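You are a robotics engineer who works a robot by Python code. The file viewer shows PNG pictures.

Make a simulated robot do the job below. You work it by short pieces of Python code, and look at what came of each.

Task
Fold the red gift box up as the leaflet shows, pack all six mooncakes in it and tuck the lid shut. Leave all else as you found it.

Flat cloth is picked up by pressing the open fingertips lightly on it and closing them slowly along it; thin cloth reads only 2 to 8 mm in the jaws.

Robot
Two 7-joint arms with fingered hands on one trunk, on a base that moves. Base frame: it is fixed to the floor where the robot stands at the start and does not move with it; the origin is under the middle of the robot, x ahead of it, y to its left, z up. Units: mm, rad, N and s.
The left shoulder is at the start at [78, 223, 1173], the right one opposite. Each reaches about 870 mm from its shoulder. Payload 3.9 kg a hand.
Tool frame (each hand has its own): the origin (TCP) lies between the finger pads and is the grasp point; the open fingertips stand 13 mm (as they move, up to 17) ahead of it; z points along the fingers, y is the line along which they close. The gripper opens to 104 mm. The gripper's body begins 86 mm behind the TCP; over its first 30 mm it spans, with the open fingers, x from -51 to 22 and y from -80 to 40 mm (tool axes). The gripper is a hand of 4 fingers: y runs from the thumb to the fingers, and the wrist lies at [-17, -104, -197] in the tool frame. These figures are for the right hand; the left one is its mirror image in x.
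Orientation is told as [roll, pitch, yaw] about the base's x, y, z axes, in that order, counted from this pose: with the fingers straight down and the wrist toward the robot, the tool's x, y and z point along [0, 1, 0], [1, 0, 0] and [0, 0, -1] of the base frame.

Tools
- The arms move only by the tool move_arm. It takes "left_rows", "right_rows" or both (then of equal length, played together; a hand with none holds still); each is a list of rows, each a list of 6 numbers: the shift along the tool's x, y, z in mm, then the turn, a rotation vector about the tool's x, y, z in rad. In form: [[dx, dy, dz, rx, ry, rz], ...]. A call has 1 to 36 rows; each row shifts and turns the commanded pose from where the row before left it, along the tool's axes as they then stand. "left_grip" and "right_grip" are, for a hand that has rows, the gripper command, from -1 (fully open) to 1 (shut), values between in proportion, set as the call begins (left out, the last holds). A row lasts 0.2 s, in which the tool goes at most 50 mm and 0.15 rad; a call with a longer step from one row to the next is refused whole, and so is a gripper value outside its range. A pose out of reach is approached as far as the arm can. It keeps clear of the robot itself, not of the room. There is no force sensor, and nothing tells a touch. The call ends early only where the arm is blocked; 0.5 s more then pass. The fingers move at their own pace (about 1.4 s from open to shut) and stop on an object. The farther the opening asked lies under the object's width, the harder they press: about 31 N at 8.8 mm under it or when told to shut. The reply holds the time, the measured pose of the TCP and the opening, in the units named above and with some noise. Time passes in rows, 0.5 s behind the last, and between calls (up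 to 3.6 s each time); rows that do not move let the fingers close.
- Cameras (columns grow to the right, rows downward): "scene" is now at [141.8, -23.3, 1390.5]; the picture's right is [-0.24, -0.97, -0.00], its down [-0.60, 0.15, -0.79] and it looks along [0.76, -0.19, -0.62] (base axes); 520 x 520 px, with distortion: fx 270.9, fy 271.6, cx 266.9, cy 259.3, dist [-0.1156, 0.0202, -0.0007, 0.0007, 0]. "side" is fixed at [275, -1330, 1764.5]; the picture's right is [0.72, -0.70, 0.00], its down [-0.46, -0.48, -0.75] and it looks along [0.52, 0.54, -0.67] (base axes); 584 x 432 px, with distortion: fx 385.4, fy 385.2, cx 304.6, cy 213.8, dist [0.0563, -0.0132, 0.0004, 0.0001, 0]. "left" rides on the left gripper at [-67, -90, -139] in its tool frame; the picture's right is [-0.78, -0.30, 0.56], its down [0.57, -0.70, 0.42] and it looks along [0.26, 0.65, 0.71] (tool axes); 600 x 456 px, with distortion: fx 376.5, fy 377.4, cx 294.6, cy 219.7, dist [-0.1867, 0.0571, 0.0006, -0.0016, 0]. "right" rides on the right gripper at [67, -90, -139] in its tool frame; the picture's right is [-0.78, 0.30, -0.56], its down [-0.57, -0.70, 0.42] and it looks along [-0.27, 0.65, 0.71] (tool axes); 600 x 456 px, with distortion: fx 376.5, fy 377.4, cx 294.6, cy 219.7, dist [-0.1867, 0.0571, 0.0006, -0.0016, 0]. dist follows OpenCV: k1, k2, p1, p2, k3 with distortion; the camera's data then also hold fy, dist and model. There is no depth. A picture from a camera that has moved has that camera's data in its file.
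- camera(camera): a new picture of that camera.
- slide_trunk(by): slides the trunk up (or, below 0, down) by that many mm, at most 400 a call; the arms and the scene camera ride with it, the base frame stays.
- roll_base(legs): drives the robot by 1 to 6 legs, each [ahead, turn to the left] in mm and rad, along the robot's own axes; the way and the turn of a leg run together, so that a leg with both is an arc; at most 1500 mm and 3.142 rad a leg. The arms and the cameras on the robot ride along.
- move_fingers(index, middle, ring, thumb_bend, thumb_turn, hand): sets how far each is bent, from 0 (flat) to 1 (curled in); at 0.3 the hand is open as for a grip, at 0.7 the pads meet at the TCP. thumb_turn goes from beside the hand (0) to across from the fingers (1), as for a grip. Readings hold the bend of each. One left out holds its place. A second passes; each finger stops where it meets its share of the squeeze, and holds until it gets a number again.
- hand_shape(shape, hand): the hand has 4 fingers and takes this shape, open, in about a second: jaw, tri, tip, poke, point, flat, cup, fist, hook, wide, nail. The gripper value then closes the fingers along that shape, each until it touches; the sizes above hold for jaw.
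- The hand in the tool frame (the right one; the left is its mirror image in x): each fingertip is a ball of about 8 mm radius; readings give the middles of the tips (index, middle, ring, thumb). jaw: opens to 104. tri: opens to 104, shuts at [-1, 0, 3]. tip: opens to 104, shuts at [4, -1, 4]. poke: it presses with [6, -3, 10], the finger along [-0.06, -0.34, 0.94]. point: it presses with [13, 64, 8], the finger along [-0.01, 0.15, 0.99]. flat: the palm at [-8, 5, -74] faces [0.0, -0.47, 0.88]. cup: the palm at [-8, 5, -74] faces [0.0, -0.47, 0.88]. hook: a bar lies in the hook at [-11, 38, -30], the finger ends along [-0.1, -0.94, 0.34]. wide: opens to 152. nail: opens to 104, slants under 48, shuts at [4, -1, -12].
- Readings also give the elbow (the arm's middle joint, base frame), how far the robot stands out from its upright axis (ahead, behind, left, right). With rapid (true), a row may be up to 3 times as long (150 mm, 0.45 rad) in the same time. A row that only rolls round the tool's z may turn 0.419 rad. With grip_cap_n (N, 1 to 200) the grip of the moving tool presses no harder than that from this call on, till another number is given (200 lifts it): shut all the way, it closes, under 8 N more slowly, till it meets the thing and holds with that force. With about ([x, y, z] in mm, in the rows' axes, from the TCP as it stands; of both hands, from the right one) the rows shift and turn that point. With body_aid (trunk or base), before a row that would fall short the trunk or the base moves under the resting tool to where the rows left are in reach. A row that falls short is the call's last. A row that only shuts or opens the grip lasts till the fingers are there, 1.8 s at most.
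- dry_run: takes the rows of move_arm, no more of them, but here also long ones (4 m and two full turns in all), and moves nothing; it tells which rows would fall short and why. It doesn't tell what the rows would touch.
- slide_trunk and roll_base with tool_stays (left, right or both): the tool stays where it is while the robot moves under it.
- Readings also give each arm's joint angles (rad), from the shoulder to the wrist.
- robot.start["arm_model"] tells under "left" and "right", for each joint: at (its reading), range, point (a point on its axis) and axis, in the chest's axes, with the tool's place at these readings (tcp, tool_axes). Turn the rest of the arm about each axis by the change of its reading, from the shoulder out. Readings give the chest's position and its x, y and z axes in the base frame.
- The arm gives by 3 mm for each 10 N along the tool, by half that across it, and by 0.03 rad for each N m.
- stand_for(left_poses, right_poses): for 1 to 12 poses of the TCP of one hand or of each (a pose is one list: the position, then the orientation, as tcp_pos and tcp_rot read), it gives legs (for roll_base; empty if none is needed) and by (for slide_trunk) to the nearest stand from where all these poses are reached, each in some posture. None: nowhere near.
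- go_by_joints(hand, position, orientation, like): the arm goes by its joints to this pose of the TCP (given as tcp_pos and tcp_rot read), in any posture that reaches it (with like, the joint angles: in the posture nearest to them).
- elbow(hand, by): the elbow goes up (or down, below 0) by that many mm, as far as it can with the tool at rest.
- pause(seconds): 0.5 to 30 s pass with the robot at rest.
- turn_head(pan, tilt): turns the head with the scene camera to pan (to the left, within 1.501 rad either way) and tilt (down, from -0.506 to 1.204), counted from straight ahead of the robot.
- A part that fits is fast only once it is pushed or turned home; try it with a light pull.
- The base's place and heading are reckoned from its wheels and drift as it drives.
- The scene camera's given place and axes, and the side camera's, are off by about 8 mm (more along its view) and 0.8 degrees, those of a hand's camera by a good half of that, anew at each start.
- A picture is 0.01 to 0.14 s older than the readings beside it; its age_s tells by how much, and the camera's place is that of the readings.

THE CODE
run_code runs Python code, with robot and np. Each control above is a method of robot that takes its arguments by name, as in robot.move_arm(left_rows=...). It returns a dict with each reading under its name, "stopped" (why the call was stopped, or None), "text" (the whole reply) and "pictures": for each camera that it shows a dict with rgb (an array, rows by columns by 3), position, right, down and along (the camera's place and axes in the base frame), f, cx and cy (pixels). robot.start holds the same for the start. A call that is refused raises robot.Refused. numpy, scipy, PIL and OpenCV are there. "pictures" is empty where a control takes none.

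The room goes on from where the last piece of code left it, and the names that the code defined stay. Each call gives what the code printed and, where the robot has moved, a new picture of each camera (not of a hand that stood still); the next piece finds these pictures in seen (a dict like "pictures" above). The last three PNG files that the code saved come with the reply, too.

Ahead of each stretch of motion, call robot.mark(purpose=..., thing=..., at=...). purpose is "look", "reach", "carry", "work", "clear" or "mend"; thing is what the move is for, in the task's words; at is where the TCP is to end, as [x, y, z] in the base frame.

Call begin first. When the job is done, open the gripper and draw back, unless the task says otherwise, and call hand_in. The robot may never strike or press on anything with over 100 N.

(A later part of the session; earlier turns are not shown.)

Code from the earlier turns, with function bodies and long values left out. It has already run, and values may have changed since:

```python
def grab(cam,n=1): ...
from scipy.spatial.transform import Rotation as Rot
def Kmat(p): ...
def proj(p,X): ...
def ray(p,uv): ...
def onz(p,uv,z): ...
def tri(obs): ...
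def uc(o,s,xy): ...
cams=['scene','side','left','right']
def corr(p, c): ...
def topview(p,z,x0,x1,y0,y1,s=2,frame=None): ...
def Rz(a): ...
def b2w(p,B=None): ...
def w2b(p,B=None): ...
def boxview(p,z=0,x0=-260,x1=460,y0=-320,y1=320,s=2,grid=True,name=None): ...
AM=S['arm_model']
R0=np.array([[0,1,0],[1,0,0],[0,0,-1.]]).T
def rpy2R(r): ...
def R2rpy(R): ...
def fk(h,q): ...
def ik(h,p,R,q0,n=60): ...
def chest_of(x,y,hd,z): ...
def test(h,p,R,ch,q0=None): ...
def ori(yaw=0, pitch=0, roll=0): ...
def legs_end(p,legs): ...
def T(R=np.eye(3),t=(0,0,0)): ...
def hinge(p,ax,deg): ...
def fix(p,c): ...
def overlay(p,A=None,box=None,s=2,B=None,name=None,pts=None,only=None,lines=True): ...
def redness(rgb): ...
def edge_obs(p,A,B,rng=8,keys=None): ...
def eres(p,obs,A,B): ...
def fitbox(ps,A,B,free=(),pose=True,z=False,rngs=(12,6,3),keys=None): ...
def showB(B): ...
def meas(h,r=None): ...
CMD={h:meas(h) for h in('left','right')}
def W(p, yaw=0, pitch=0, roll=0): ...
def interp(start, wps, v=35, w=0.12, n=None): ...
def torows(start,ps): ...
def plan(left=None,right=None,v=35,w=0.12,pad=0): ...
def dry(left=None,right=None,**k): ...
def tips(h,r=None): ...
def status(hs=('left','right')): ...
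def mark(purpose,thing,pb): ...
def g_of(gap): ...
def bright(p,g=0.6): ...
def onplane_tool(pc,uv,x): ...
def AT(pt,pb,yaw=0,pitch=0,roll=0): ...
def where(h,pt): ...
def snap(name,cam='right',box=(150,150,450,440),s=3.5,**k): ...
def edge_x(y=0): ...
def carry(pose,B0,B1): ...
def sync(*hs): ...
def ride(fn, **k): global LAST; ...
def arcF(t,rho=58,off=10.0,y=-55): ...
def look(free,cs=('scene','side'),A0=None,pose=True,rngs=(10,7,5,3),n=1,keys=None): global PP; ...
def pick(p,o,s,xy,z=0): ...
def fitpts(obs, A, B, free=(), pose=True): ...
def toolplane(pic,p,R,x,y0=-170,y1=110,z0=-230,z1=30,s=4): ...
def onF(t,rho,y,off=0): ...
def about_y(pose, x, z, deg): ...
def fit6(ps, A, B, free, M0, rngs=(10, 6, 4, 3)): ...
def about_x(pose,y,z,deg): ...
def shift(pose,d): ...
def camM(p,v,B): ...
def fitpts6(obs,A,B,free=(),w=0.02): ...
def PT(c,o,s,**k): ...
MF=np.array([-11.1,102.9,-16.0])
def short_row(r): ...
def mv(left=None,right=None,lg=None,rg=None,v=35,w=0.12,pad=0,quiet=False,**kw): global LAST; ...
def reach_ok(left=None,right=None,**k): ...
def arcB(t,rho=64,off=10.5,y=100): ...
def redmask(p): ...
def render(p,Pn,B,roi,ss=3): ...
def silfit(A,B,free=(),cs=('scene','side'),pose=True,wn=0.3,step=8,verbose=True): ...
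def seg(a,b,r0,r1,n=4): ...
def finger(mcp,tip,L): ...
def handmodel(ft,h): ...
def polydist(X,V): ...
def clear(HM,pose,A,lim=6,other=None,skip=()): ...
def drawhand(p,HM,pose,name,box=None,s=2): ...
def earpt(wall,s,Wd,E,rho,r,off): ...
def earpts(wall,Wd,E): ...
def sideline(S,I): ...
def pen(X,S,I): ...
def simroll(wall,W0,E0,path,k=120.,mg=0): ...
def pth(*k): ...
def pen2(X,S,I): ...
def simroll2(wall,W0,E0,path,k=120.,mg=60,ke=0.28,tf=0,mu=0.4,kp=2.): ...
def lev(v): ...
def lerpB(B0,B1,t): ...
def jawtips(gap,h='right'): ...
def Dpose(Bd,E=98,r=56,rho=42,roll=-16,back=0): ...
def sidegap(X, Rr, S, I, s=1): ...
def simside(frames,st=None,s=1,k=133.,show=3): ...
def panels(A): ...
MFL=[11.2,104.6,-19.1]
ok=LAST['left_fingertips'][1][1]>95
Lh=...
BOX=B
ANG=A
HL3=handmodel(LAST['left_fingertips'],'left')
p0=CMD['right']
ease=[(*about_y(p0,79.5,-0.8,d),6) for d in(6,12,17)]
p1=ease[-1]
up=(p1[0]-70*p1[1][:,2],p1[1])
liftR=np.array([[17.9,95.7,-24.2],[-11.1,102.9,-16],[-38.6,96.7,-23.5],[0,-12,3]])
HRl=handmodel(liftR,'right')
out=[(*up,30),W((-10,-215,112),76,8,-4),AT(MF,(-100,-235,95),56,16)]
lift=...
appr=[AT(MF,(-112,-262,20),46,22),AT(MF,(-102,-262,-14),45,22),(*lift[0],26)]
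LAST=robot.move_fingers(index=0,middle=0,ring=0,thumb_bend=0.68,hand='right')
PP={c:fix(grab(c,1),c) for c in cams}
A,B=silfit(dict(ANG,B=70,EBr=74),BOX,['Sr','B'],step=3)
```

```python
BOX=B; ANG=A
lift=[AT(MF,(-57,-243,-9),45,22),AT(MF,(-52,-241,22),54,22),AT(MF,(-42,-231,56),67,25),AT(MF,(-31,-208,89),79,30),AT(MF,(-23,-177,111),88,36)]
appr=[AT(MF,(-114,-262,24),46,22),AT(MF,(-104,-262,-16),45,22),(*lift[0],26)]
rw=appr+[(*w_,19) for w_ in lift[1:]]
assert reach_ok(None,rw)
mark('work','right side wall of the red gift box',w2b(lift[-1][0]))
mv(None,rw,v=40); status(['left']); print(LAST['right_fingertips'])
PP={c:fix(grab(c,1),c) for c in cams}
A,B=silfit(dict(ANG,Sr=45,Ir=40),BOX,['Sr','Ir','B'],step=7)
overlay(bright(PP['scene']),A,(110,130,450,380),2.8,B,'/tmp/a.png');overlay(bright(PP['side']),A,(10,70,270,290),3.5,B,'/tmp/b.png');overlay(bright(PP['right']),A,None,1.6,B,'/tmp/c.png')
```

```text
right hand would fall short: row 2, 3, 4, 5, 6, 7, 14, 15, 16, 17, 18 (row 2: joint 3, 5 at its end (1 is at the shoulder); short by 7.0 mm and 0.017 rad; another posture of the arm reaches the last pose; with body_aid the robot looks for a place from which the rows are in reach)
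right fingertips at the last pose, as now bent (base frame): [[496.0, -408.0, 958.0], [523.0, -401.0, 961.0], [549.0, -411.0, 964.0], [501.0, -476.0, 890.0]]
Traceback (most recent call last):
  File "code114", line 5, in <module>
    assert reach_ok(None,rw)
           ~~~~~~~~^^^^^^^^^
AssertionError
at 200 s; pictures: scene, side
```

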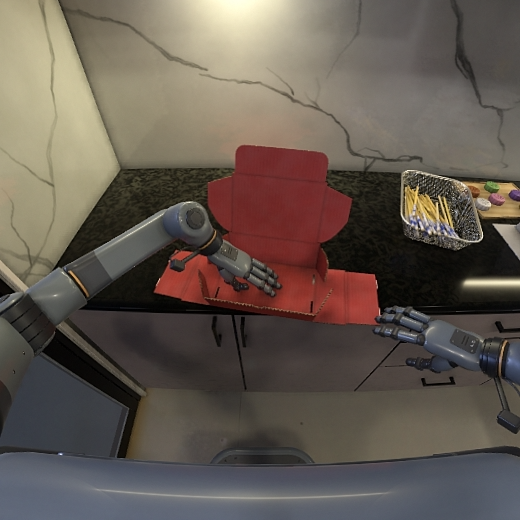

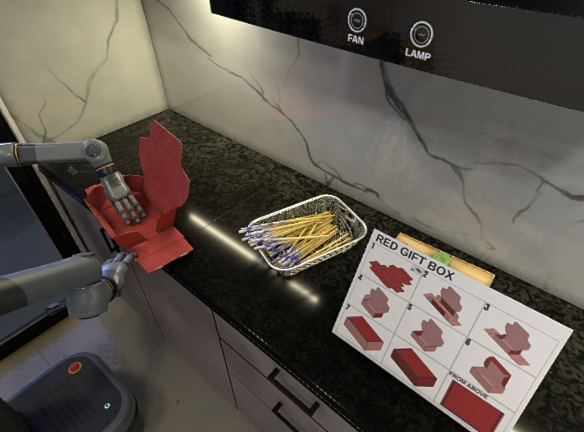

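```python
q=np.array(LAST['right_joint angles']); print(q,AM['right']['range'],LAST['right_elbow'],LAST['chest position'],LAST['chest axes'])
ch=(np.array(LAST['chest position']),np.array(LAST['chest axes']).T)
for q0 in(q,[0.3,0.6,-0.3,1.8,1.2,-1.0,-0.9]):
    print('--')
    for w_ in [CMD['right']]+appr+lift[1:]+[AT([0,-12,3],(-10,-134,45),88,p) for p in(60,30,0)]:
        qq,ep,er,pts=test('right',w_[0],w_[1],ch,q0); q0=qq; print(qq.round(2),round(ep,1),round(er,3),pts[3].round())
```

```text
[ 1.3  2.3 -2.   2.5  2.7 -0.3 -1.6] [[-1.15192, 2.96706], [-0.40143, 2.56563], [-2.56563, 2.56563], [0.03491, 2.51327], [-2.86234, 2.86234], [-2.00713, 2.00713], [-3.00197, 3.00197]] [74.9, -743.6, 1327.2] [28.5, -268.8, 1219.4] [[0.9929, 0.1187, 0.0017], [-0.1187, 0.9929, -0.001], [-0.0018, 0.0008, 1.0]]
--
[ 1.5  2.4 -2.2  2.5  2.5 -0.3 -1.4] 20.3 0.037 [  60. -742. 1312.]
[ 1.8  2.5 -2.5  2.3  2.8 -0.3 -2. ] 103.7 0.245 [  33. -740. 1258.]
[ 1.9  2.5 -2.5  2.3  2.8 -0.3 -2.1] 182.7 0.409 [  37. -742. 1242.]
[ 2.1  2.4 -2.5  2.3  2.8 -0.2 -2. ] 212.5 0.443 [  68. -752. 1241.]
[ 2.1  2.2 -2.5  2.2  2.8 -0.3 -2. ] 176.0 0.437 [ 113. -759. 1268.]
[-0.4  1.6 -0.1  2.   2.8 -0.6 -1.8] 0.9 0.006 [ 142. -772. 1223.]
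[-0.3  0.9  0.2  1.9  2.  -1.2 -1.3] 0.0 0.0 [ 106. -708. 1038.]
[-0.1  0.7  0.1  1.8  2.  -1.4 -1.3] 0.0 0.0 [ 155. -678. 1008.]
[ 0.1  0.4  0.1  1.6  2.  -1.4 -1.4] 0.0 0.0 [ 186. -580.  953.]
[ 0.1  0.7 -0.1  1.9  1.7 -1.2 -1. ] 0.0 0.0 [ 209. -648.  996.]
[ 0.5  1.  -0.6  2.   1.4 -1.2 -0.6] 0.0 0.0 [ 286. -681. 1078.]
--
[-0.7  0.4  0.4  2.5  1.4 -1.3 -0.8] 29.7 0.074 [ -47. -616. 1021.]
[-0.8  0.1  0.4  2.4  1.3 -1.2 -1.1] 0.0 0.0 [ -81. -527. 1011.]
[-0.8  0.1  0.3  2.3  1.3 -1.1 -1.2] 0.0 0.0 [ -72. -532. 1004.]
[-0.7  0.2  0.2  2.3  1.2 -1.  -1.1] 0.0 0.0 [ -42. -559.  989.]
[-0.6  0.4  0.3  2.2  1.4 -1.1 -1.1] 0.0 0.0 [ -12. -599.  988.]
[-0.5  0.6  0.3  2.1  1.6 -1.2 -1.1] 0.0 0.0 [  42. -653.  998.]
[-0.3  0.7  0.3  1.9  1.9 -1.3 -1.2] 0.0 0.0 [ 104. -679. 1007.]
[-0.1  0.7  0.2  1.8  2.  -1.4 -1.3] 0.0 0.0 [ 155. -675. 1005.]
[ 0.1  0.4  0.1  1.6  2.  -1.4 -1.4] 0.0 0.0 [ 186. -579.  953.]
[ 0.1  0.7 -0.1  1.9  1.7 -1.2 -1. ] 0.0 0.0 [ 209. -648.  996.]
[ 0.5  1.  -0.6  2.   1.4 -1.2 -0.6] 0.0 0.0 [ 286. -681. 1078.]
at 200 s; pictures: none, as the robot has not moved
```

```python
mark('reach','right side wall of the red gift box',w2b(lift[0][0]))
LAST=robot.elbow(hand='right',by=-270); print(LAST['stopped'],LAST['right_elbow'],LAST['right_joint angles']); status()
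print(reach_ok(None,rw))
```

```text
None [74.9, -743.6, 1327.2] [1.321, 2.32, -2.023, 2.513, 2.74, -0.302, -1.606]
left tcp [-16.8  80.1 -10.9] err [ 2.1 -3.1  7.3] [-2.8 -0.8 -0.2] gap 52.9 tips [[-30.1, -15.3, 4.6], [-2.9, -36.1, 11.4], [24.5, -15.8, 3.2], [-28.5, 51.0, 19.3]] elbow [-302.  338.  216.]
right tcp [-163.3 -305.6   52.7] err [-1.8 -0.6  1.4] [ 0.1 -0.3 -0.3] gap 94.4 tips [[-129.0, -226.6, 102.5], [-100.1, -232.7, 101.3], [-82.3, -257.1, 102.2], [-171.9, -310.6, 48.1]] elbow [-455. -545.  465.]
right hand would fall short: row 2, 3, 4, 5, 6, 7, 14, 15, 16, 17, 18 (row 2: joint 3, 5 at its end (1 is at the shoulder); short by 7.0 mm and 0.017 rad; another posture of the arm reaches the last pose; with body_aid the robot looks for a place from which the rows are in reach)
right fingertips at the last pose, as now bent (base frame): [[495.0, -405.0, 975.0], [523.0, -397.0, 977.0], [550.0, -408.0, 976.0], [501.0, -475.0, 892.0]]
False
at 201 s; pictures: scene, right, side
```

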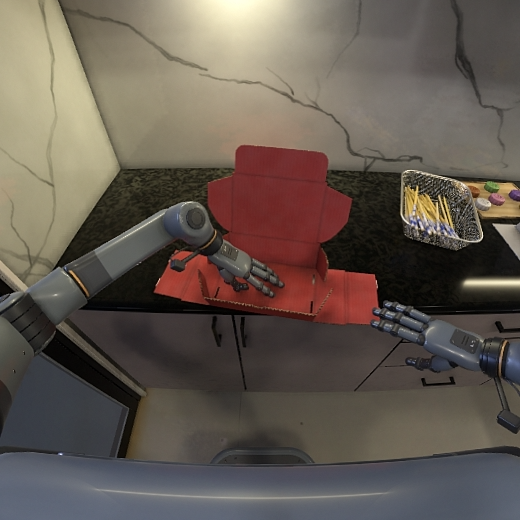

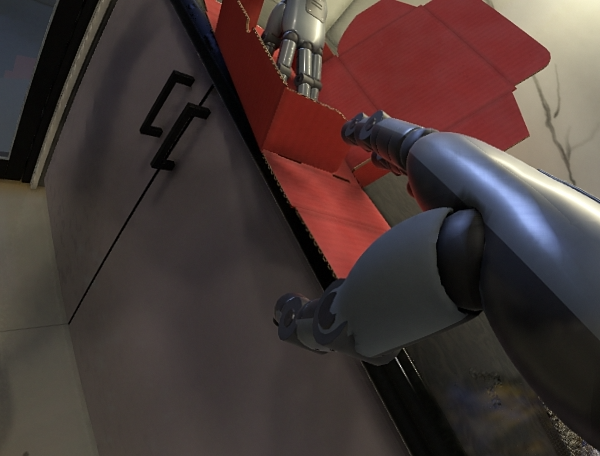

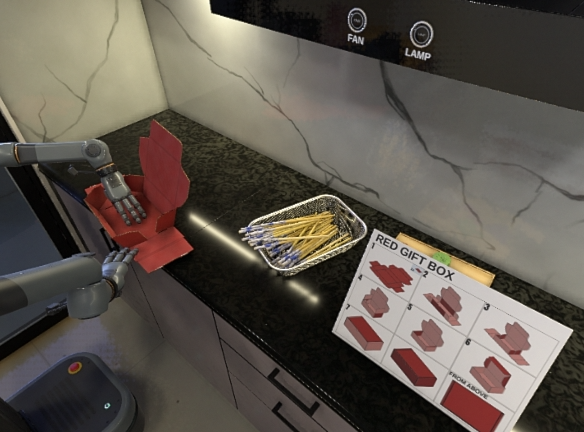

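```python
print(LAST['text'][:600])
HRl=handmodel(LAST['right_fingertips'],'right'); print(LAST['right_fingertips'])
def jpath(h,P,like,HM,A=None,n=12):
    q0=np.array(LAST[h+'_joint angles']); ch=(np.array(LAST['chest position']),np.array(LAST['chest axes']).T)
    q1,ep,er,_=test(h,P[0],P[1],ch,like); print('target',q1.round(2),round(ep,1))
    for t in np.linspace(0,1,n):
        p,R,pts,_=fk(h,q0+(q1-q0)*t); Pw=(ch[0]+ch[1]@p,ch[1]@R)
        print(round(t,2),w2b(Pw[0]+Pw[1]@np.array(MF)).round(),(ch[0]+ch[1]@pts[3]).round(),clear(HM,Pw,A or ANG,lim=30))
    return q1
P=AT(MF,(-135,-275,40),48,22)
jpath('right',P,[-0.8,0.1,0.4,2.4,1.3,-1.2,-1.1],HRl)
for p,ya in(((-110,-275,70),62),((-112,-262,60),66),((-115,-290,60),56)):
    P=AT(MF,p,ya,22); w_=P[0]+P[1]@np.array([-17,-104,-197]); print(p,ya,w_.round(),reach_ok(None,[P]),clear(HRl,P,ANG,lim=25))
```

```text
clock: 200.6
left_tcp_pos: [541.5, -138.9, 851.1]
left_tcp_rot: [0.015, 0.073, -1.588]
left_finger_gap: 52.9
left_shape: fingers
left_bend: [0.0, 0.0, 0.02, 1.0, 0.99]
left_fingertips: [[-15.7, 93.6, -22.6], [11.0, 114.6, -30.6], [38.8, 95.7, -20.6], [-12.1, 26.5, -32.4]]
left_joint angles: [0.754, 0.726, -0.852, 1.333, -1.56, 1.222, 1.904]
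left_elbow: [268.0, 132.2, 1077.8]
right_tcp_pos: [377.5, -517.5, 914.7]
right_tcp_rot: [-0.004, -0.284, 0.928]
right_finger_gap: 94.4
right_shape: fingers
right_bend: [0.0, 0.0, 0.0, 0.46, 1.0]
right_fingertips: [[15.9, 95.2, -24.2], [-11.4, 105.6, -19.8],
[[15.9, 95.2, -24.2], [-11.4, 105.6, -19.8], [-39.8, 96.1, -23.4], [4.3, -9.9, 1.9]]
target [-0.9  0.1  0.5  2.5  1.4 -1.3 -1.2] 0.0
0.0 [-101. -234.   97.] [  73. -742. 1327.] 
0.09 [-151. -181.   71.] [ 134. -751. 1328.] 
0.18 [-209. -128.   57.] [ 187. -755. 1304.] 
0.27 [-264.  -77.   60.] [ 226. -754. 1259.] 
0.36 [-306.  -31.   80.] [ 243. -749. 1201.] 
0.45 [-324.    8.  113.] [ 237. -739. 1137.] 
0.55 [-312.   36.  150.] [ 208. -722. 1078.] 
0.64 [-270.   43.  180.] [ 160. -698. 1029.] 
0.73 [-207.   19.  189.] [  99. -666.  996.] 
0.82 [-143.  -44.  167.] [  32. -626.  983.] 
0.91 [-109. -146.  113.] [ -32. -577.  989.] 
1.0 [-135. -275.   40.] [ -86. -520. 1014.] 
(-110, -275, 70) 62 [ 305. -716. 1022.] True 
right hand would fall short: row 2 (row 2: joint 3, 5 at its end (1 is at the shoulder); short by 7.0 mm and 0.017 rad; another posture of the arm reaches the last pose; with body_aid the robot looks for a place from which the rows are in reach)
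right fingertips at the last pose, as now bent (base frame): [[401.0, -474.0, 926.0], [430.0, -476.0, 925.0], [451.0, -497.0, 927.0], [372.0, -557.0, 862.0]]
(-112, -262, 60) 66 [ 320. -711. 1012.] False 
(-115, -290, 60) 56 [ 276. -716. 1012.] True
at 201 s; pictures: scene, side
```

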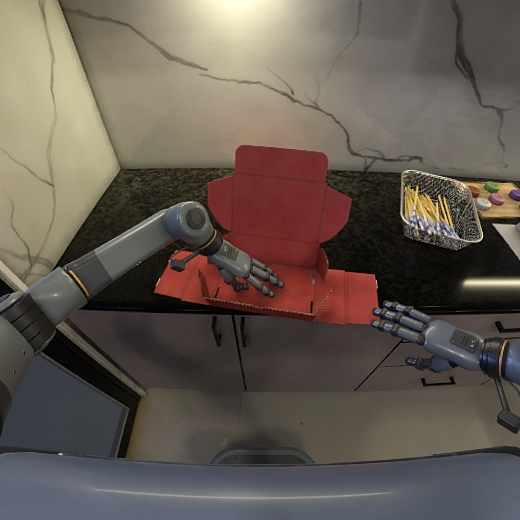

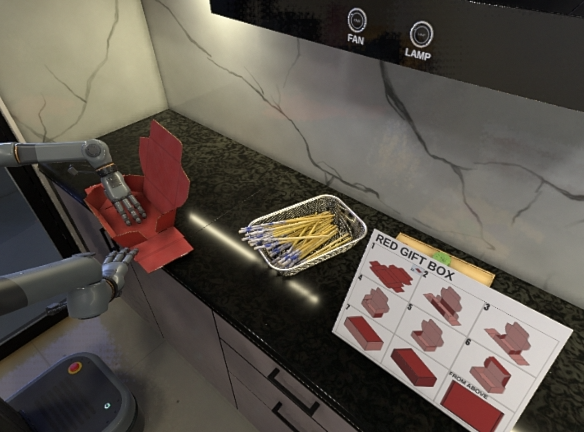

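```python
P=AT(MF,(-110,-280,68),58,22); assert reach_ok(None,[P])
mv(None,[P],v=40)
LAST=robot.elbow(hand='right',by=-270); print(LAST['stopped'],LAST['right_elbow'],LAST['right_joint angles']); status()
rw=appr+[(*w_,19) for w_ in lift[1:]]
print(reach_ok(None,rw))
```

```text
right tcp [-166.9 -348.4   16.6] err [-0.1  1.5  2. ] [ 0.1 -0.3 -0.4] gap 96.7 tips [[-138.1, -273.1, 75.0], [-108.5, -277.3, 74.5], [-90.5, -302.0, 74.7], [-175.2, -354.6, 9.1]] elbow [-467. -551.  418.]
None [46.7, -744.5, 1269.3] [1.782, 2.433, -2.552, 2.243, 2.719, -0.572, -1.836]
left tcp [-16.   78.2  -9.3] err [ 2.9 -5.   8.9] [-3.4 -0.7 -0. ] gap 52.4 tips [[-29.4, -15.9, 5.7], [-2.4, -30.0, 4.8], [25.0, -20.5, 10.4], [-27.7, 49.4, 21.2]] elbow [-299.  338.  218.]
right tcp [-166.6 -349.1   16.9] err [0.2 0.8 2.3] [ 0.  -0.2 -0.4] gap 101.0 tips [[-137.8, -273.7, 75.1], [-108.2, -277.9, 74.6], [-90.2, -302.6, 74.8], [-176.5, -359.6, 6.8]] elbow [-483. -547.  407.]
right hand would fall short: row 1, 2, 3, 4, 5, 6, 12, 13, 14, 15, 16, 17 (row 1: joint 3, 5 at its end (1 is at the shoulder); short by 19.0 mm and 0.07 rad; another posture of the arm reaches the last pose; with body_aid the robot looks for a place from which the rows are in reach)
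right fingertips at the last pose, as now bent (base frame): [[495.0, -405.0, 975.0], [523.0, -396.0, 977.0], [550.0, -408.0, 976.0], [502.0, -480.0, 886.0]]
False
at 202 s; pictures: scene, right, side
```

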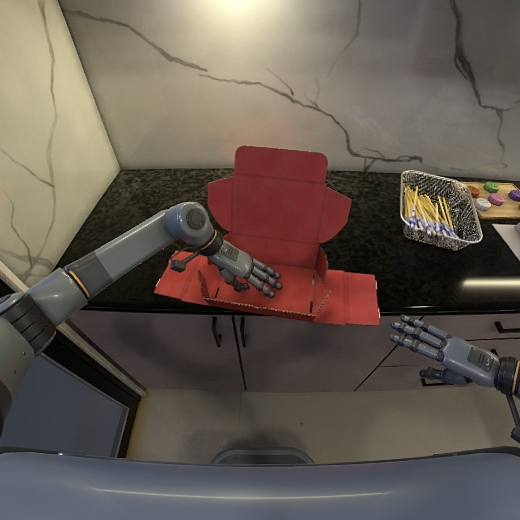

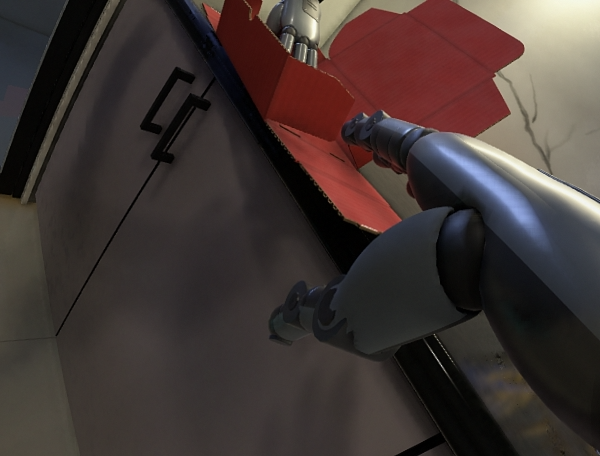

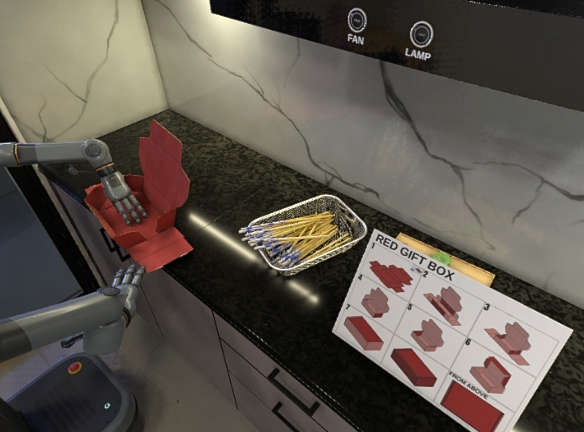

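```python
ch=(np.array(LAST['chest position']),np.array(LAST['chest axes']).T); rg=np.array(AM['right']['range'])
print(np.round(AM['right']['axis'][:3],2),AM['right']['at'])
def jac(h,q):
    pp,RR,pts,axs=fk(h,q); return pp,RR,pts,np.r_[np.cross(axs,pp-pts).T/300,axs.T]
def track(h,q,P,n=6):
    p=ch[1].T@(P[0]-ch[0]); R=ch[1].T@P[1]; rg=np.array(AM[h]['range'])
    for i in range(n):
        pp,RR,pts,J=jac(h,q); e=np.r_[(p-pp)/300,Rot.from_matrix(R@RR.T).as_rotvec()]
        free=np.ones(7)
        for _ in range(3):
            Jf=J*free; dq=Jf.T@np.linalg.solve(Jf@Jf.T+1e-4*np.eye(6),e); bad=((q+dq>rg[:,1])|(q+dq<rg[:,0]))&(free>0)
            if not bad.any(): break
            free[bad]=0
        q=np.clip(q+dq,rg[:,0],rg[:,1])
    return q,np.abs(e).max()
def swivel(h,q,P,sgn,steps=120):
    rg=np.array(AM[h]['range']); prev=None; out=[]
    for i in range(steps):
        pp,RR,pts,J=jac(h,q); n=np.linalg.svd(J)[2][-1]
        if prev is None: n=n*np.sign(fk(h,q+0.01*n)[2][3][2]-pts[3][2])*sgn
        elif n@prev<0: n=-n
        prev=n; q2=q+0.06*n
        if ((q2>rg[:,1]+0.01)|(q2<rg[:,0]-0.01)).any(): break
        q,_=track(h,q2,P,2); out.append((q,ch[0]+ch[1]@fk(h,q)[2][3]))
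    return out
q0=np.array(LAST['right_joint angles'])
for p,ya,pi in(((-110,-280,68),58,22),((-100,-240,90),66,22),((-70,-230,100),70,22),((-60,-240,100),80,22),((-40,-230,105),75,22),((-90,-230,90),80,30),((-110,-200,90),70,30),((-100,-240,90),90,22)):
    P=AT(MF,p,ya,pi); q=q0
    for w_ in interp(CMD['right'],[P],v=8,w=0.03): q,e=track('right',q,w_,3)
    o=swivel('right',q,P,-1); k=int(np.argmin([x[1][2] for x in o])) if o else None
    print(p,ya,pi,'q',q.round(1),'e',round(e,3),'lowest',(o[k][0].round(1),o[k][1].round()) if o else None)
```

```text
[[ 0.  -1.   0.3]
 [-0.8  0.2  0.6]
 [-0.3 -1.  -0.1]] [-0.6161, 1.38736, 0.54315, 2.34904, 1.12626, -1.05261, 0.58887]
(-110, -280, 68) 58 22 q [ 1.8  2.4 -2.6  2.2  2.7 -0.6 -1.8] e 0.0 lowest (array([ 1.8,  2.4, -2.6,  2.2,  2.7, -0.6, -1.8]), array([  43., -745., 1266.]))
(-100, -240, 90) 66 22 q [ 1.8  2.3 -2.5  2.3  2.7 -0.6 -1.8] e 0.0 lowest (array([ 1.9,  2.4, -2.6,  2.3,  2.6, -0.6, -1.7]), array([  70., -753., 1265.]))
(-70, -230, 100) 70 22 q [ 2.   2.1 -2.6  2.1  2.8 -0.6 -1.8] e 0.004 lowest None
(-60, -240, 100) 80 22 q [ 2.   2.  -2.6  2.   2.8 -0.8 -1.8] e 0.042 lowest None
(-40, -230, 105) 75 22 q [ 2.   2.  -2.6  2.1  2.9 -0.7 -1.8] e 0.039 lowest None
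(-90, -230, 90) 80 30 q [ 1.9  2.2 -2.6  2.1  2.8 -0.8 -1.9] e 0.103 lowest None
(-110, -200, 90) 70 30 q [ 1.9  2.3 -2.6  2.3  2.8 -0.6 -1.9] e 0.077 lowest (array([ 1.9,  2.3, -2.6,  2.3,  2.8, -0.6, -1.9]), array([  85., -756., 1274.]))
(-100, -240, 90) 90 22 q [ 2.   2.  -2.6  2.   2.9 -0.9 -2. ] e 0.049 lowest None
at 202 s; pictures: none, as the robot has not moved
```

```python
best=[]
for p,ya,pi in(((-135,-285,40),48,22),((-125,-290,60),56,22),((-150,-320,50),50,22),((-120,-300,80),66,22)):
    P=AT(MF,p,ya,pi); q,ep,er,_=test('right',P[0],P[1],ch,[-0.8,0.3,0.4,2.3,1.3,-1.2,-1.1])
    for qq,el in swivel('right',q,P,1)[::3]:
        pts_=[];mn=1e9
        for t in np.linspace(0,1,15):
            pp,R,_,_=fk('right',q0+(qq-q0)*t); pw=ch[0]+ch[1]@pp; pts_.append(w2b(pw)); X=w2b(pw+HRl[1]@(ch[1]@R).T); mn=min(mn,np.min(-80-X[:,0]-HRl[2]+np.maximum(X[:,2]-HRl[2]-80,0)))
        pts_=np.array(pts_); a,b=pts_[0],pts_[-1]; d=(b-a)/np.linalg.norm(b-a); tt=np.clip((pts_-a)@d,0,np.linalg.norm(b-a)); dev=np.linalg.norm(pts_-a-tt[:,None]*d,axis=1).max()
        best.append((round(dev),round(min(a[2],b[2])-pts_[:,2].min()),round(mn),p,ya,qq.round(2).tolist(),el.round().tolist()))
for b_ in sorted(best)[:12]: print(b_)
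print('swivel up here:'); 
for qq,el in swivel('right',q0,CMD['right'],1)[::8]: print(qq.round(1),el.round())
```

```text
(97, 34, 4, (-120, -300, 80), 66, [-1.14, 1.31, 0.57, 2.13, 2.55, -0.79, -1.65], [21.0, -760.0, 1230.0])
(112, 34, 4, (-120, -300, 80), 66, [-1.08, 1.23, 0.56, 2.15, 2.44, -0.84, -1.57], [7.0, -754.0, 1209.0])
(128, 32, 4, (-120, -300, 80), 66, [-1.03, 1.14, 0.55, 2.17, 2.33, -0.89, -1.49], [-6.0, -747.0, 1186.0])
(145, 30, -2, (-120, -300, 80), 66, [-0.97, 1.04, 0.54, 2.18, 2.22, -0.95, -1.42], [-17.0, -736.0, 1161.0])
(162, 28, -7, (-120, -300, 80), 66, [-0.92, 0.94, 0.54, 2.2, 2.12, -1.03, -1.36], [-26.0, -723.0, 1135.0])
(174, 40, 4, (-125, -290, 60), 56, [-1.12, 1.04, 0.49, 2.3, 2.2, -0.68, -1.41], [-40.0, -729.0, 1185.0])
(179, 24, -10, (-120, -300, 80), 66, [-0.86, 0.84, 0.55, 2.21, 2.03, -1.11, -1.31], [-32.0, -707.0, 1108.0])
(189, 39, 4, (-125, -290, 60), 56, [-1.08, 0.94, 0.48, 2.31, 2.09, -0.75, -1.34], [-52.0, -716.0, 1162.0])
(196, 20, -11, (-120, -300, 80), 66, [-0.8, 0.74, 0.56, 2.22, 1.94, -1.21, -1.27], [-34.0, -689.0, 1080.0])
(206, 37, 4, (-125, -290, 60), 56, [-1.03, 0.84, 0.48, 2.32, 1.99, -0.83, -1.29], [-63.0, -700.0, 1138.0])
(212, 16, -10, (-120, -300, 80), 66, [-0.75, 0.63, 0.57, 2.23, 1.86, -1.31, -1.24], [-33.0, -668.0, 1054.0])
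(217, 35, 4, (-135, -285, 40), 48, [-1.14, 0.81, 0.39, 2.4, 1.91, -0.62, -1.27], [-85.0, -687.0, 1153.0])
swivel up here:
[ 1.8  2.4 -2.6  2.2  2.8 -0.6 -1.9] [  49. -747. 1272.]
at 202 s; pictures: none, as the robot has not moved
```

```python
P=AT(MF,(-135,-305,85),66,22)
qq,ep,er,_=test('right',P[0],P[1],ch,[-1.03,1.14,0.55,2.17,2.33,-0.89,-1.49]); qq,e=track('right',np.array([-1.05,1.2,0.55,2.17,2.38,-0.87,-1.53]),P,10); print(qq.round(2),e)
for t in np.linspace(0,1,13):
    p,R,pts,_=fk('right',q0+(qq-q0)*t); Pw=(ch[0]+ch[1]@p,ch[1]@R)
    print(round(t,2),w2b(Pw[0]+Pw[1]@np.array(MF)).round(),(ch[0]+ch[1]@pts[3]).round(),clear(HRl,Pw,ANG,lim=45))
def R2rpy(R): return Rot.from_matrix(R@R0.T).as_euler('xyz')
print(R2rpy(meas('right')[1]),LAST['right_tcp_rot'])
```

```text
[-1.1  1.1  0.6  2.2  2.4 -0.9 -1.5] 3.789561257387201e-16
0.0 [-111. -279.   70.] [  42. -745. 1268.] 
0.08 [-119. -301.   60.] [  67. -748. 1304.] 
0.17 [-129. -302.   50.] [ 100. -749. 1325.] 
0.25 [-141. -285.   38.] [ 135. -751. 1330.] 
0.33 [-156. -255.   27.] [ 165. -753. 1321.] 
0.42 [-173. -218.   20.] [ 187. -756. 1299.] 
0.5 [-188. -181.   21.] [ 195. -761. 1269.] 
0.58 [-195. -151.   31.] [ 188. -766. 1236.] 
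0.67 [-190. -135.   45.] [ 167. -769. 1207.] 
0.75 [-176. -141.   60.] [ 132. -771. 1185.] ringtip/F 41, ringtip/EFr 42
0.83 [-156. -171.   72.] [  87. -768. 1176.] 
0.92 [-139. -227.   78.] [  36. -760. 1181.] 
1.0 [-135. -305.   85.] [ -15. -745. 1203.] 
[-0.  -0.4  1. ] [-0.002, -0.386, 0.961]
at 202 s; pictures: none, as the robot has not moved
```

```python
mark('reach','right side wall of the red gift box',w2b(P[0]))
try:
    LAST=robot.go_by_joints(hand='right',position=[float(x) for x in P[0]],orientation=[float(x) for x in R2rpy(P[1])],like=[float(x) for x in qq])
    CMD['right']=P; print(LAST['stopped'],LAST['right_joint angles'],LAST['right_elbow'],LAST['chest position']); status()
    print(reach_ok(None,rw))
except robot.Refused as e: print('refused',e)
PP={c:fix(grab(c,1),c) for c in cams}
A,B=silfit(ANG,BOX,['Sr','B'],step=3)
```

```text
None [-1.035, 1.025, 0.585, 2.203, 2.248, -0.974, -1.457] [-26.0, -728.6, 1168.0] [28.1, -270.1, 1221.6]
left tcp [-16.3  79.1  -8.9] err [ 2.6 -4.1  9.3] [-3.1 -0.9 -0. ] gap 45.0 tips [[-29.6, -16.4, 7.4], [-1.7, -29.4, 6.4], [26.1, -20.8, 12.4], [-29.2, 41.9, 16.5]] elbow [-301.  336.  211.]
right tcp [-181.1 -381.7   30.6] err [ 0.5  0.5 -1. ] [ 0.1 -0.   0.3] gap 102.4 tips [[-163.8, -302.9, 88.8], [-133.8, -302.5, 88.2], [-112.3, -324.2, 88.4], [-190.3, -394.5, 20.2]] elbow [-557. -535.  306.]
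True
{'F': 68.5, 'B': 69.1, 'L': 0.0, 'EBl': 63.0, 'EBr': 74.0, 'EFl': 65.0, 'EFr': 62.0, 'TR': 0.0, 'Sl': 4.2, 'Il': 0.0, 'Sr': 6.7} ([554.4, -219.1, 862.0], -2.8) cost 1548
at 209 s; pictures: scene, right, left, side
```

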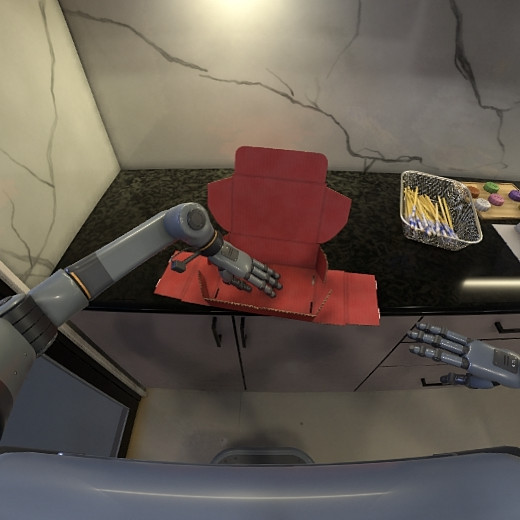

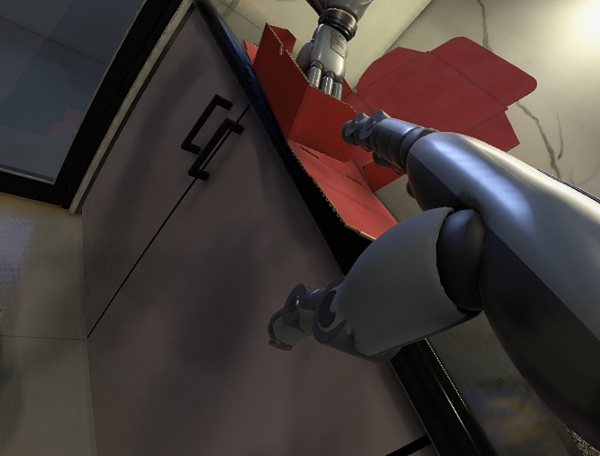

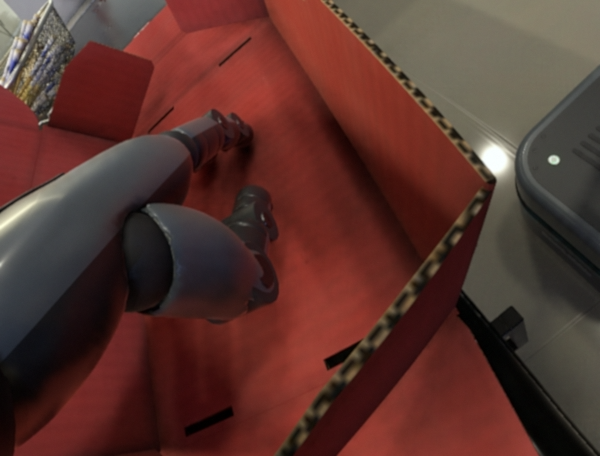

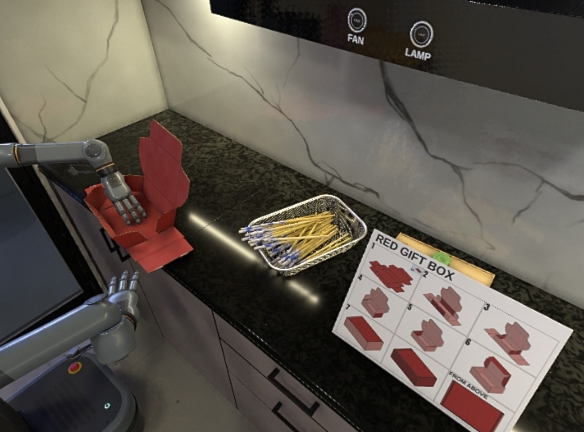

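```python
print(LAST['right_fingertips'],LAST['right_bend'])
rw=appr+[(*w_,19) for w_ in lift[1:]]
mark('work','right side wall of the red gift box',w2b(lift[-1][0]))
mv(None,rw,v=40); status(['left']); print(LAST['right_fingertips'],LAST['right_joint angles'])
PP={c:fix(grab(c,1),c) for c in cams}
A,B=silfit(dict(ANG,Sr=45,Ir=40),BOX,['Sr','Ir','B'],step=7)
overlay(bright(PP['scene']),A,(110,130,450,380),2.8,B,'/tmp/a.png');overlay(bright(PP['side']),A,(10,70,270,290),3.5,B,'/tmp/b.png');overlay(bright(PP['right']),A,None,1.6,B,'/tmp/c.png')
```

```text
[[15.9, 95.2, -24.2], [-11.4, 106.4, -19.0], [-39.8, 96.1, -23.4], [3.3, -18.2, 3.8]] [0.0, 0.0, 0.0, 0.7, 1.0]
right tcp [ -37.8 -249.2   39.2] err [-1.1  1.2  1.6] [ 0.1 -0.1  0. ] gap 102.4 tips [[-52.8, -186.0, 114.7], [-24.2, -176.5, 115.1], [4.1, -186.8, 114.9], [-41.5, -261.6, 25.4]] elbow [-370. -514.  190.]
left tcp [-16.6  75.8  -8.3] err [ 2.3 -7.4  9.9] [-3.5 -0.8  0.1] gap 43.4 tips [[-29.7, -17.4, 6.8], [-1.8, -31.8, 5.3], [24.5, -19.4, 7.5], [-29.4, 38.7, 17.4]] elbow [-301.  336.  211.]
[[17.1, 95.1, -24.0], [-11.2, 103.8, -18.1], [-39.8, 96.1, -23.4], [3.3, -18.2, 3.8]] [-0.082, 0.946, 0.014, 1.791, 2.189, -1.262, -1.405]
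{'F': 68.5, 'B': 66.5, 'L': 0.0, 'EBl': 63.0, 'EBr': 74.0, 'EFl': 65.0, 'EFr': 62.0, 'TR': 0.0, 'Sl': 4.2, 'Il': 0.0, 'Sr': 66.1, 'Ir': 8.4} ([554.6, -217.1, 862.0], -3.22) cost 1629
at 213 s; pictures: scene, right, side, a.png, b.png, c.png
```

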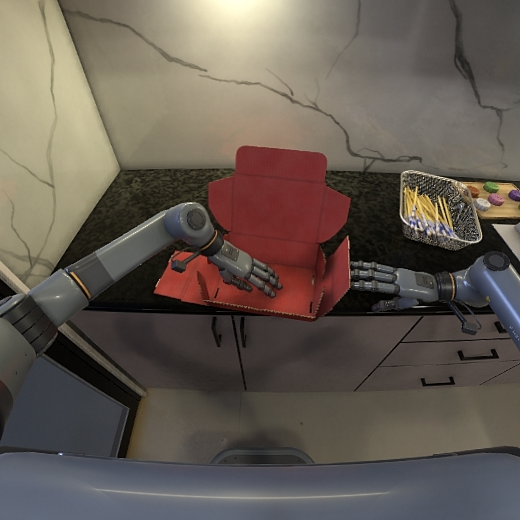

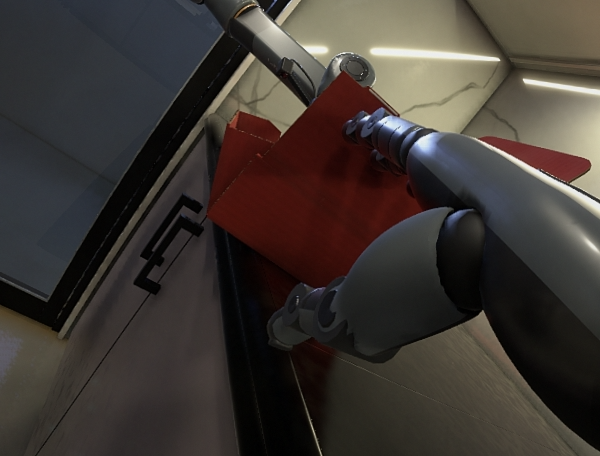

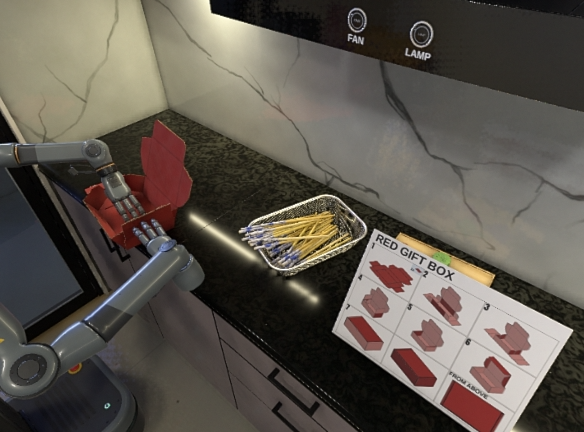

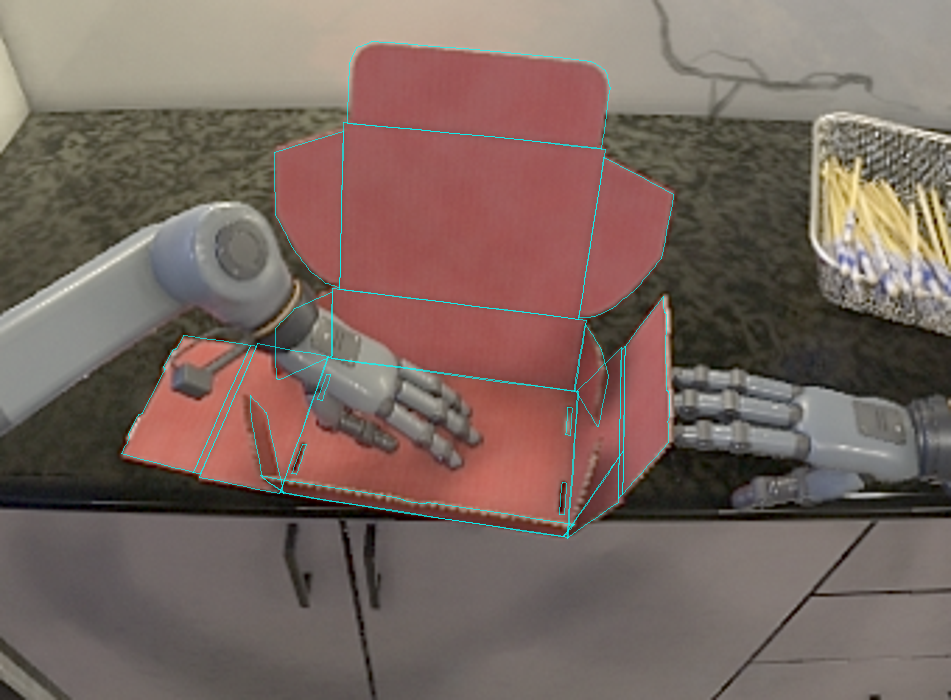

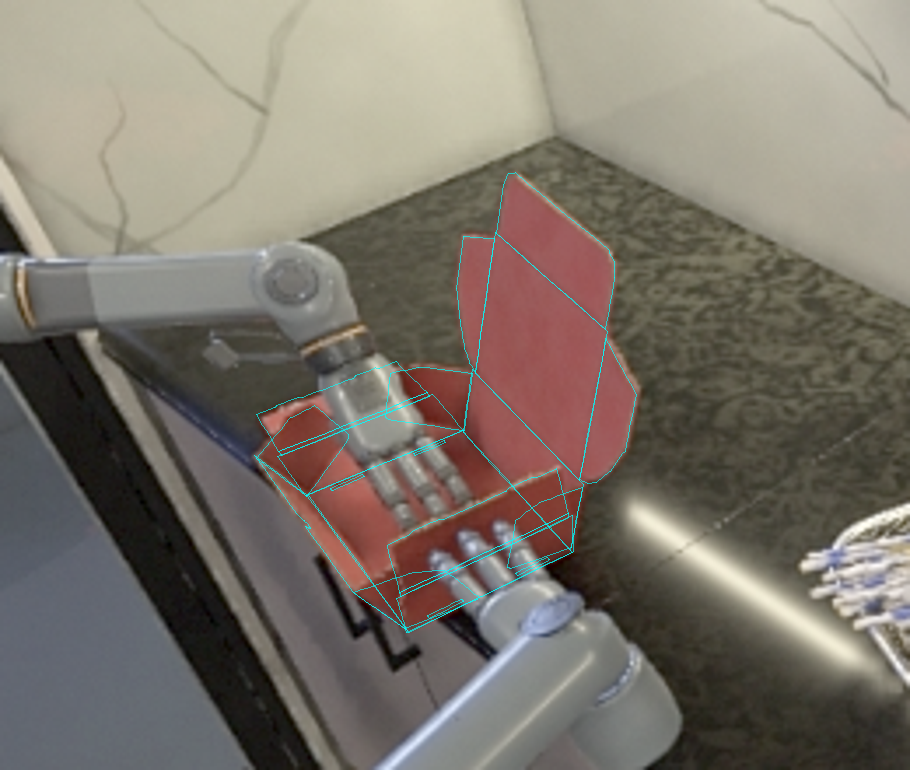

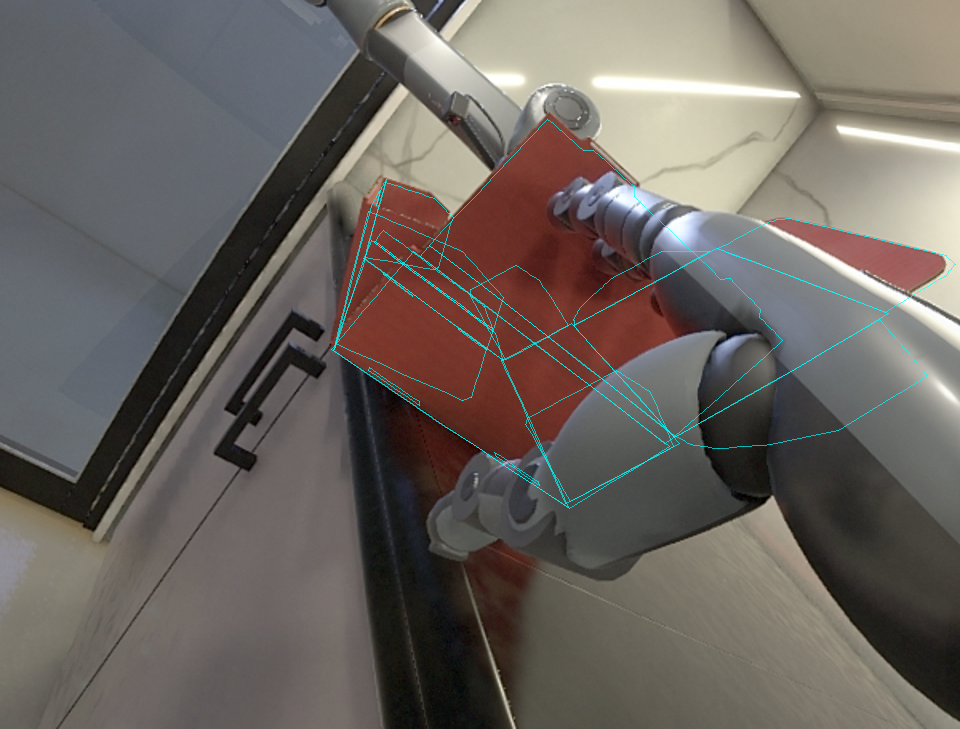

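```python
BOX=B; ANG=A
LAST=robot.move_fingers(index=0.27,middle=0.27,ring=0.27,hand='right'); status(['right']); print(LAST['right_fingertips'],LAST['right_bend'])
PP={c:fix(grab(c,1),c) for c in cams}
A,B=silfit(dict(ANG,Sr=52,Ir=8),BOX,['Sr','Ir','B'],step=5)
overlay(bright(PP['scene']),A,(110,130,450,380),2.8,B,'/tmp/a.png');overlay(bright(PP['right']),A,None,1.6,B,'/tmp/c.png')
```

```text
right tcp [ -34.7 -251.9   39.3] err [-0.8  1.4  1.7] [ 0.1 -0.1  0. ] gap 72.2 tips [[-46.2, -198.1, 79.9], [-22.5, -190.1, 81.6], [2.2, -202.0, 77.6], [-37.5, -264.0, 23.6]] elbow [-364. -520.  190.]
[[12.8, 67.2, -1.2], [-10.8, 75.1, 2.5], [-35.7, 63.6, -0.9], [2.6, -19.0, 5.5]] [0.24, 0.21, 0.27, 0.37, 1.0]
{'F': 68.5, 'B': 66.9, 'L': 0.0, 'EBl': 63.0, 'EBr': 74.0, 'EFl': 65.0, 'EFr': 62.0, 'TR': 0.0, 'Sl': 4.2, 'Il': 0.0, 'Sr': 53.2, 'Ir': 8.5} ([554.8, -218.5, 862.0], -2.74) cost 1597
at 215 s; pictures: scene, right, side, a.png, c.png
```

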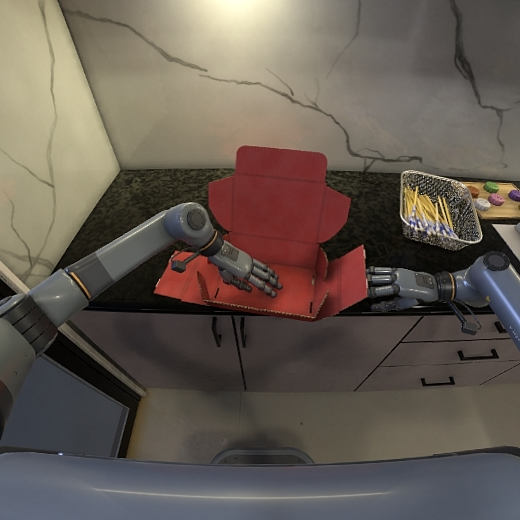

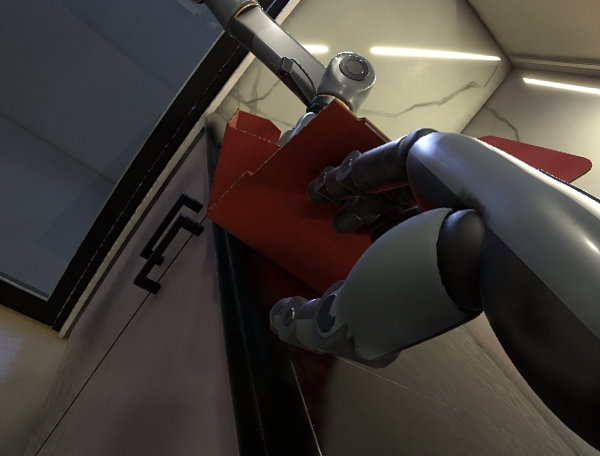

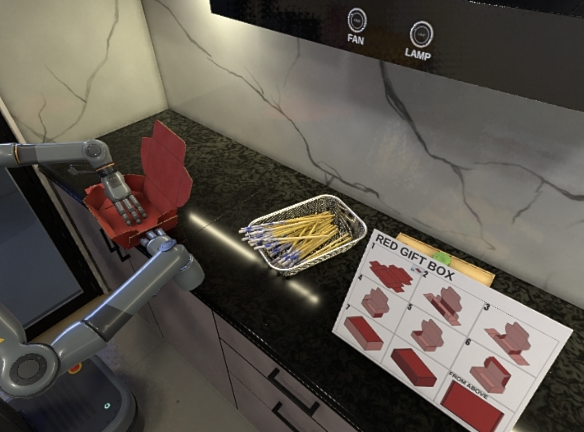

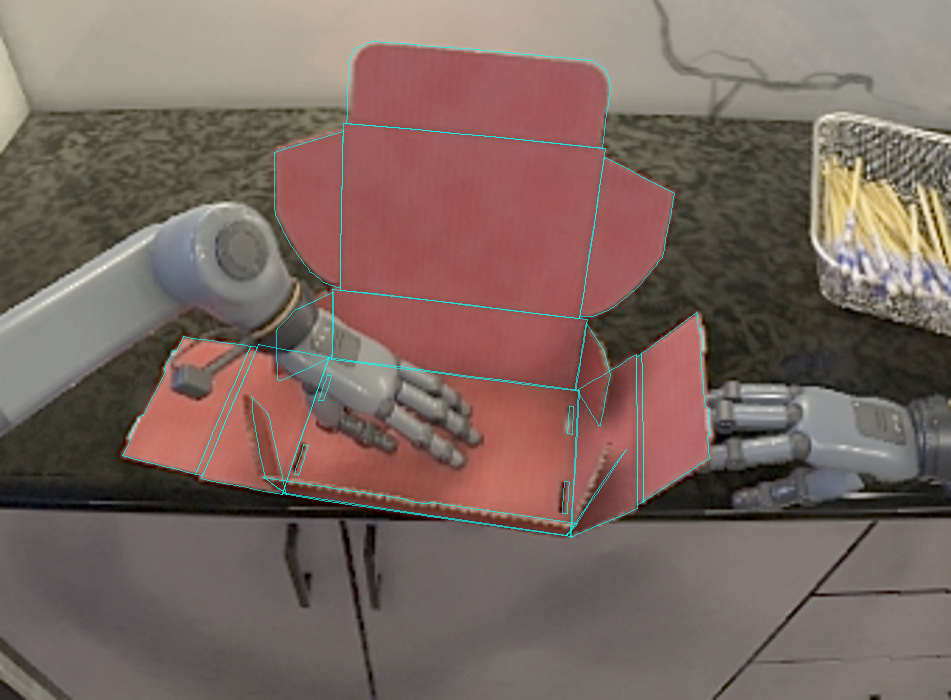

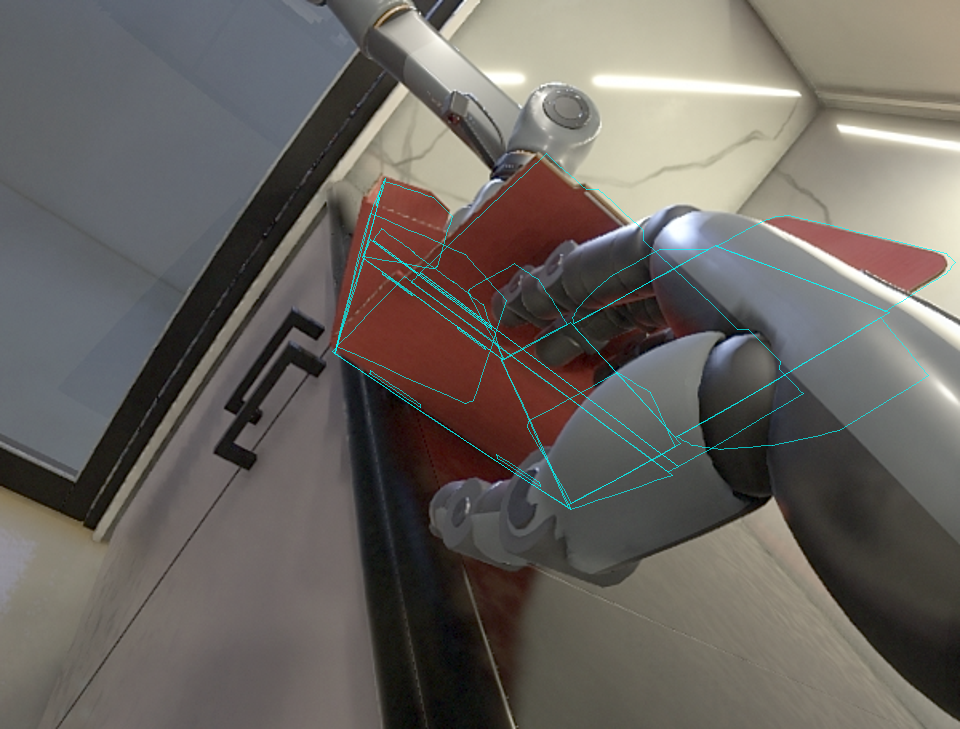

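```python
FT=[-10.8,70,3]
rw=[(*AT(FT,(-21,-192,112),88,45),18),(*AT(FT,(-17,-162,128),89,52),18),(*AT(FT,(-14,-122,131),90,57),16)]
HRr=handmodel(LAST['right_fingertips'],'right')
print([clear(HRr,w_,ANG,lim=8,skip=('Sr','Rr','Ir')) for w_ in rw])
assert reach_ok(None,rw)
mv(None,rw); print(LAST['right_fingertips'])
PP={c:fix(grab(c,1),c) for c in cams}
A,B=silfit(dict(ANG,Sr=85,Ir=20,EFr=85,EBr=85),BOX,['Sr','Ir','B'],step=6)
overlay(bright(PP['scene']),A,(110,130,450,380),2.8,B,'/tmp/a.png');overlay(bright(PP['side']),A,(10,70,270,290),3.5,B,'/tmp/b.png');overlay(bright(PP['right']),A,None,1.6,B,'/tmp/c.png')
```

```text
['', '', 'thumbtip/EFr 4']
right tcp [ -24.9 -162.3   74.7] err [-0.1  0.3  0.8] [ 0.2 -0.2 -0. ] gap 61.1 tips [[-38.1, -127.0, 127.1], [-14.1, -125.3, 117.1], [10.7, -128.7, 128.8], [-28.8, -167.6, 62.0]] elbow [-341. -470.  141.]
[[13.1, 63.2, 1.3], [-10.9, 55.7, 8.2], [-35.7, 63.6, -0.9], [4.0, -13.5, 2.4]]
{'F': 68.5, 'B': 63.1, 'L': 0.0, 'EBl': 63.0, 'EBr': 85.0, 'EFl': 65.0, 'EFr': 85.0, 'TR': 0.0, 'Sl': 4.2, 'Il': 0.0, 'Sr': 90.7, 'Ir': 23.6} ([554.2, -217.3, 862.0], -3.25) cost 1640
at 217 s; pictures: scene, right, side, a.png, b.png, c.png
```

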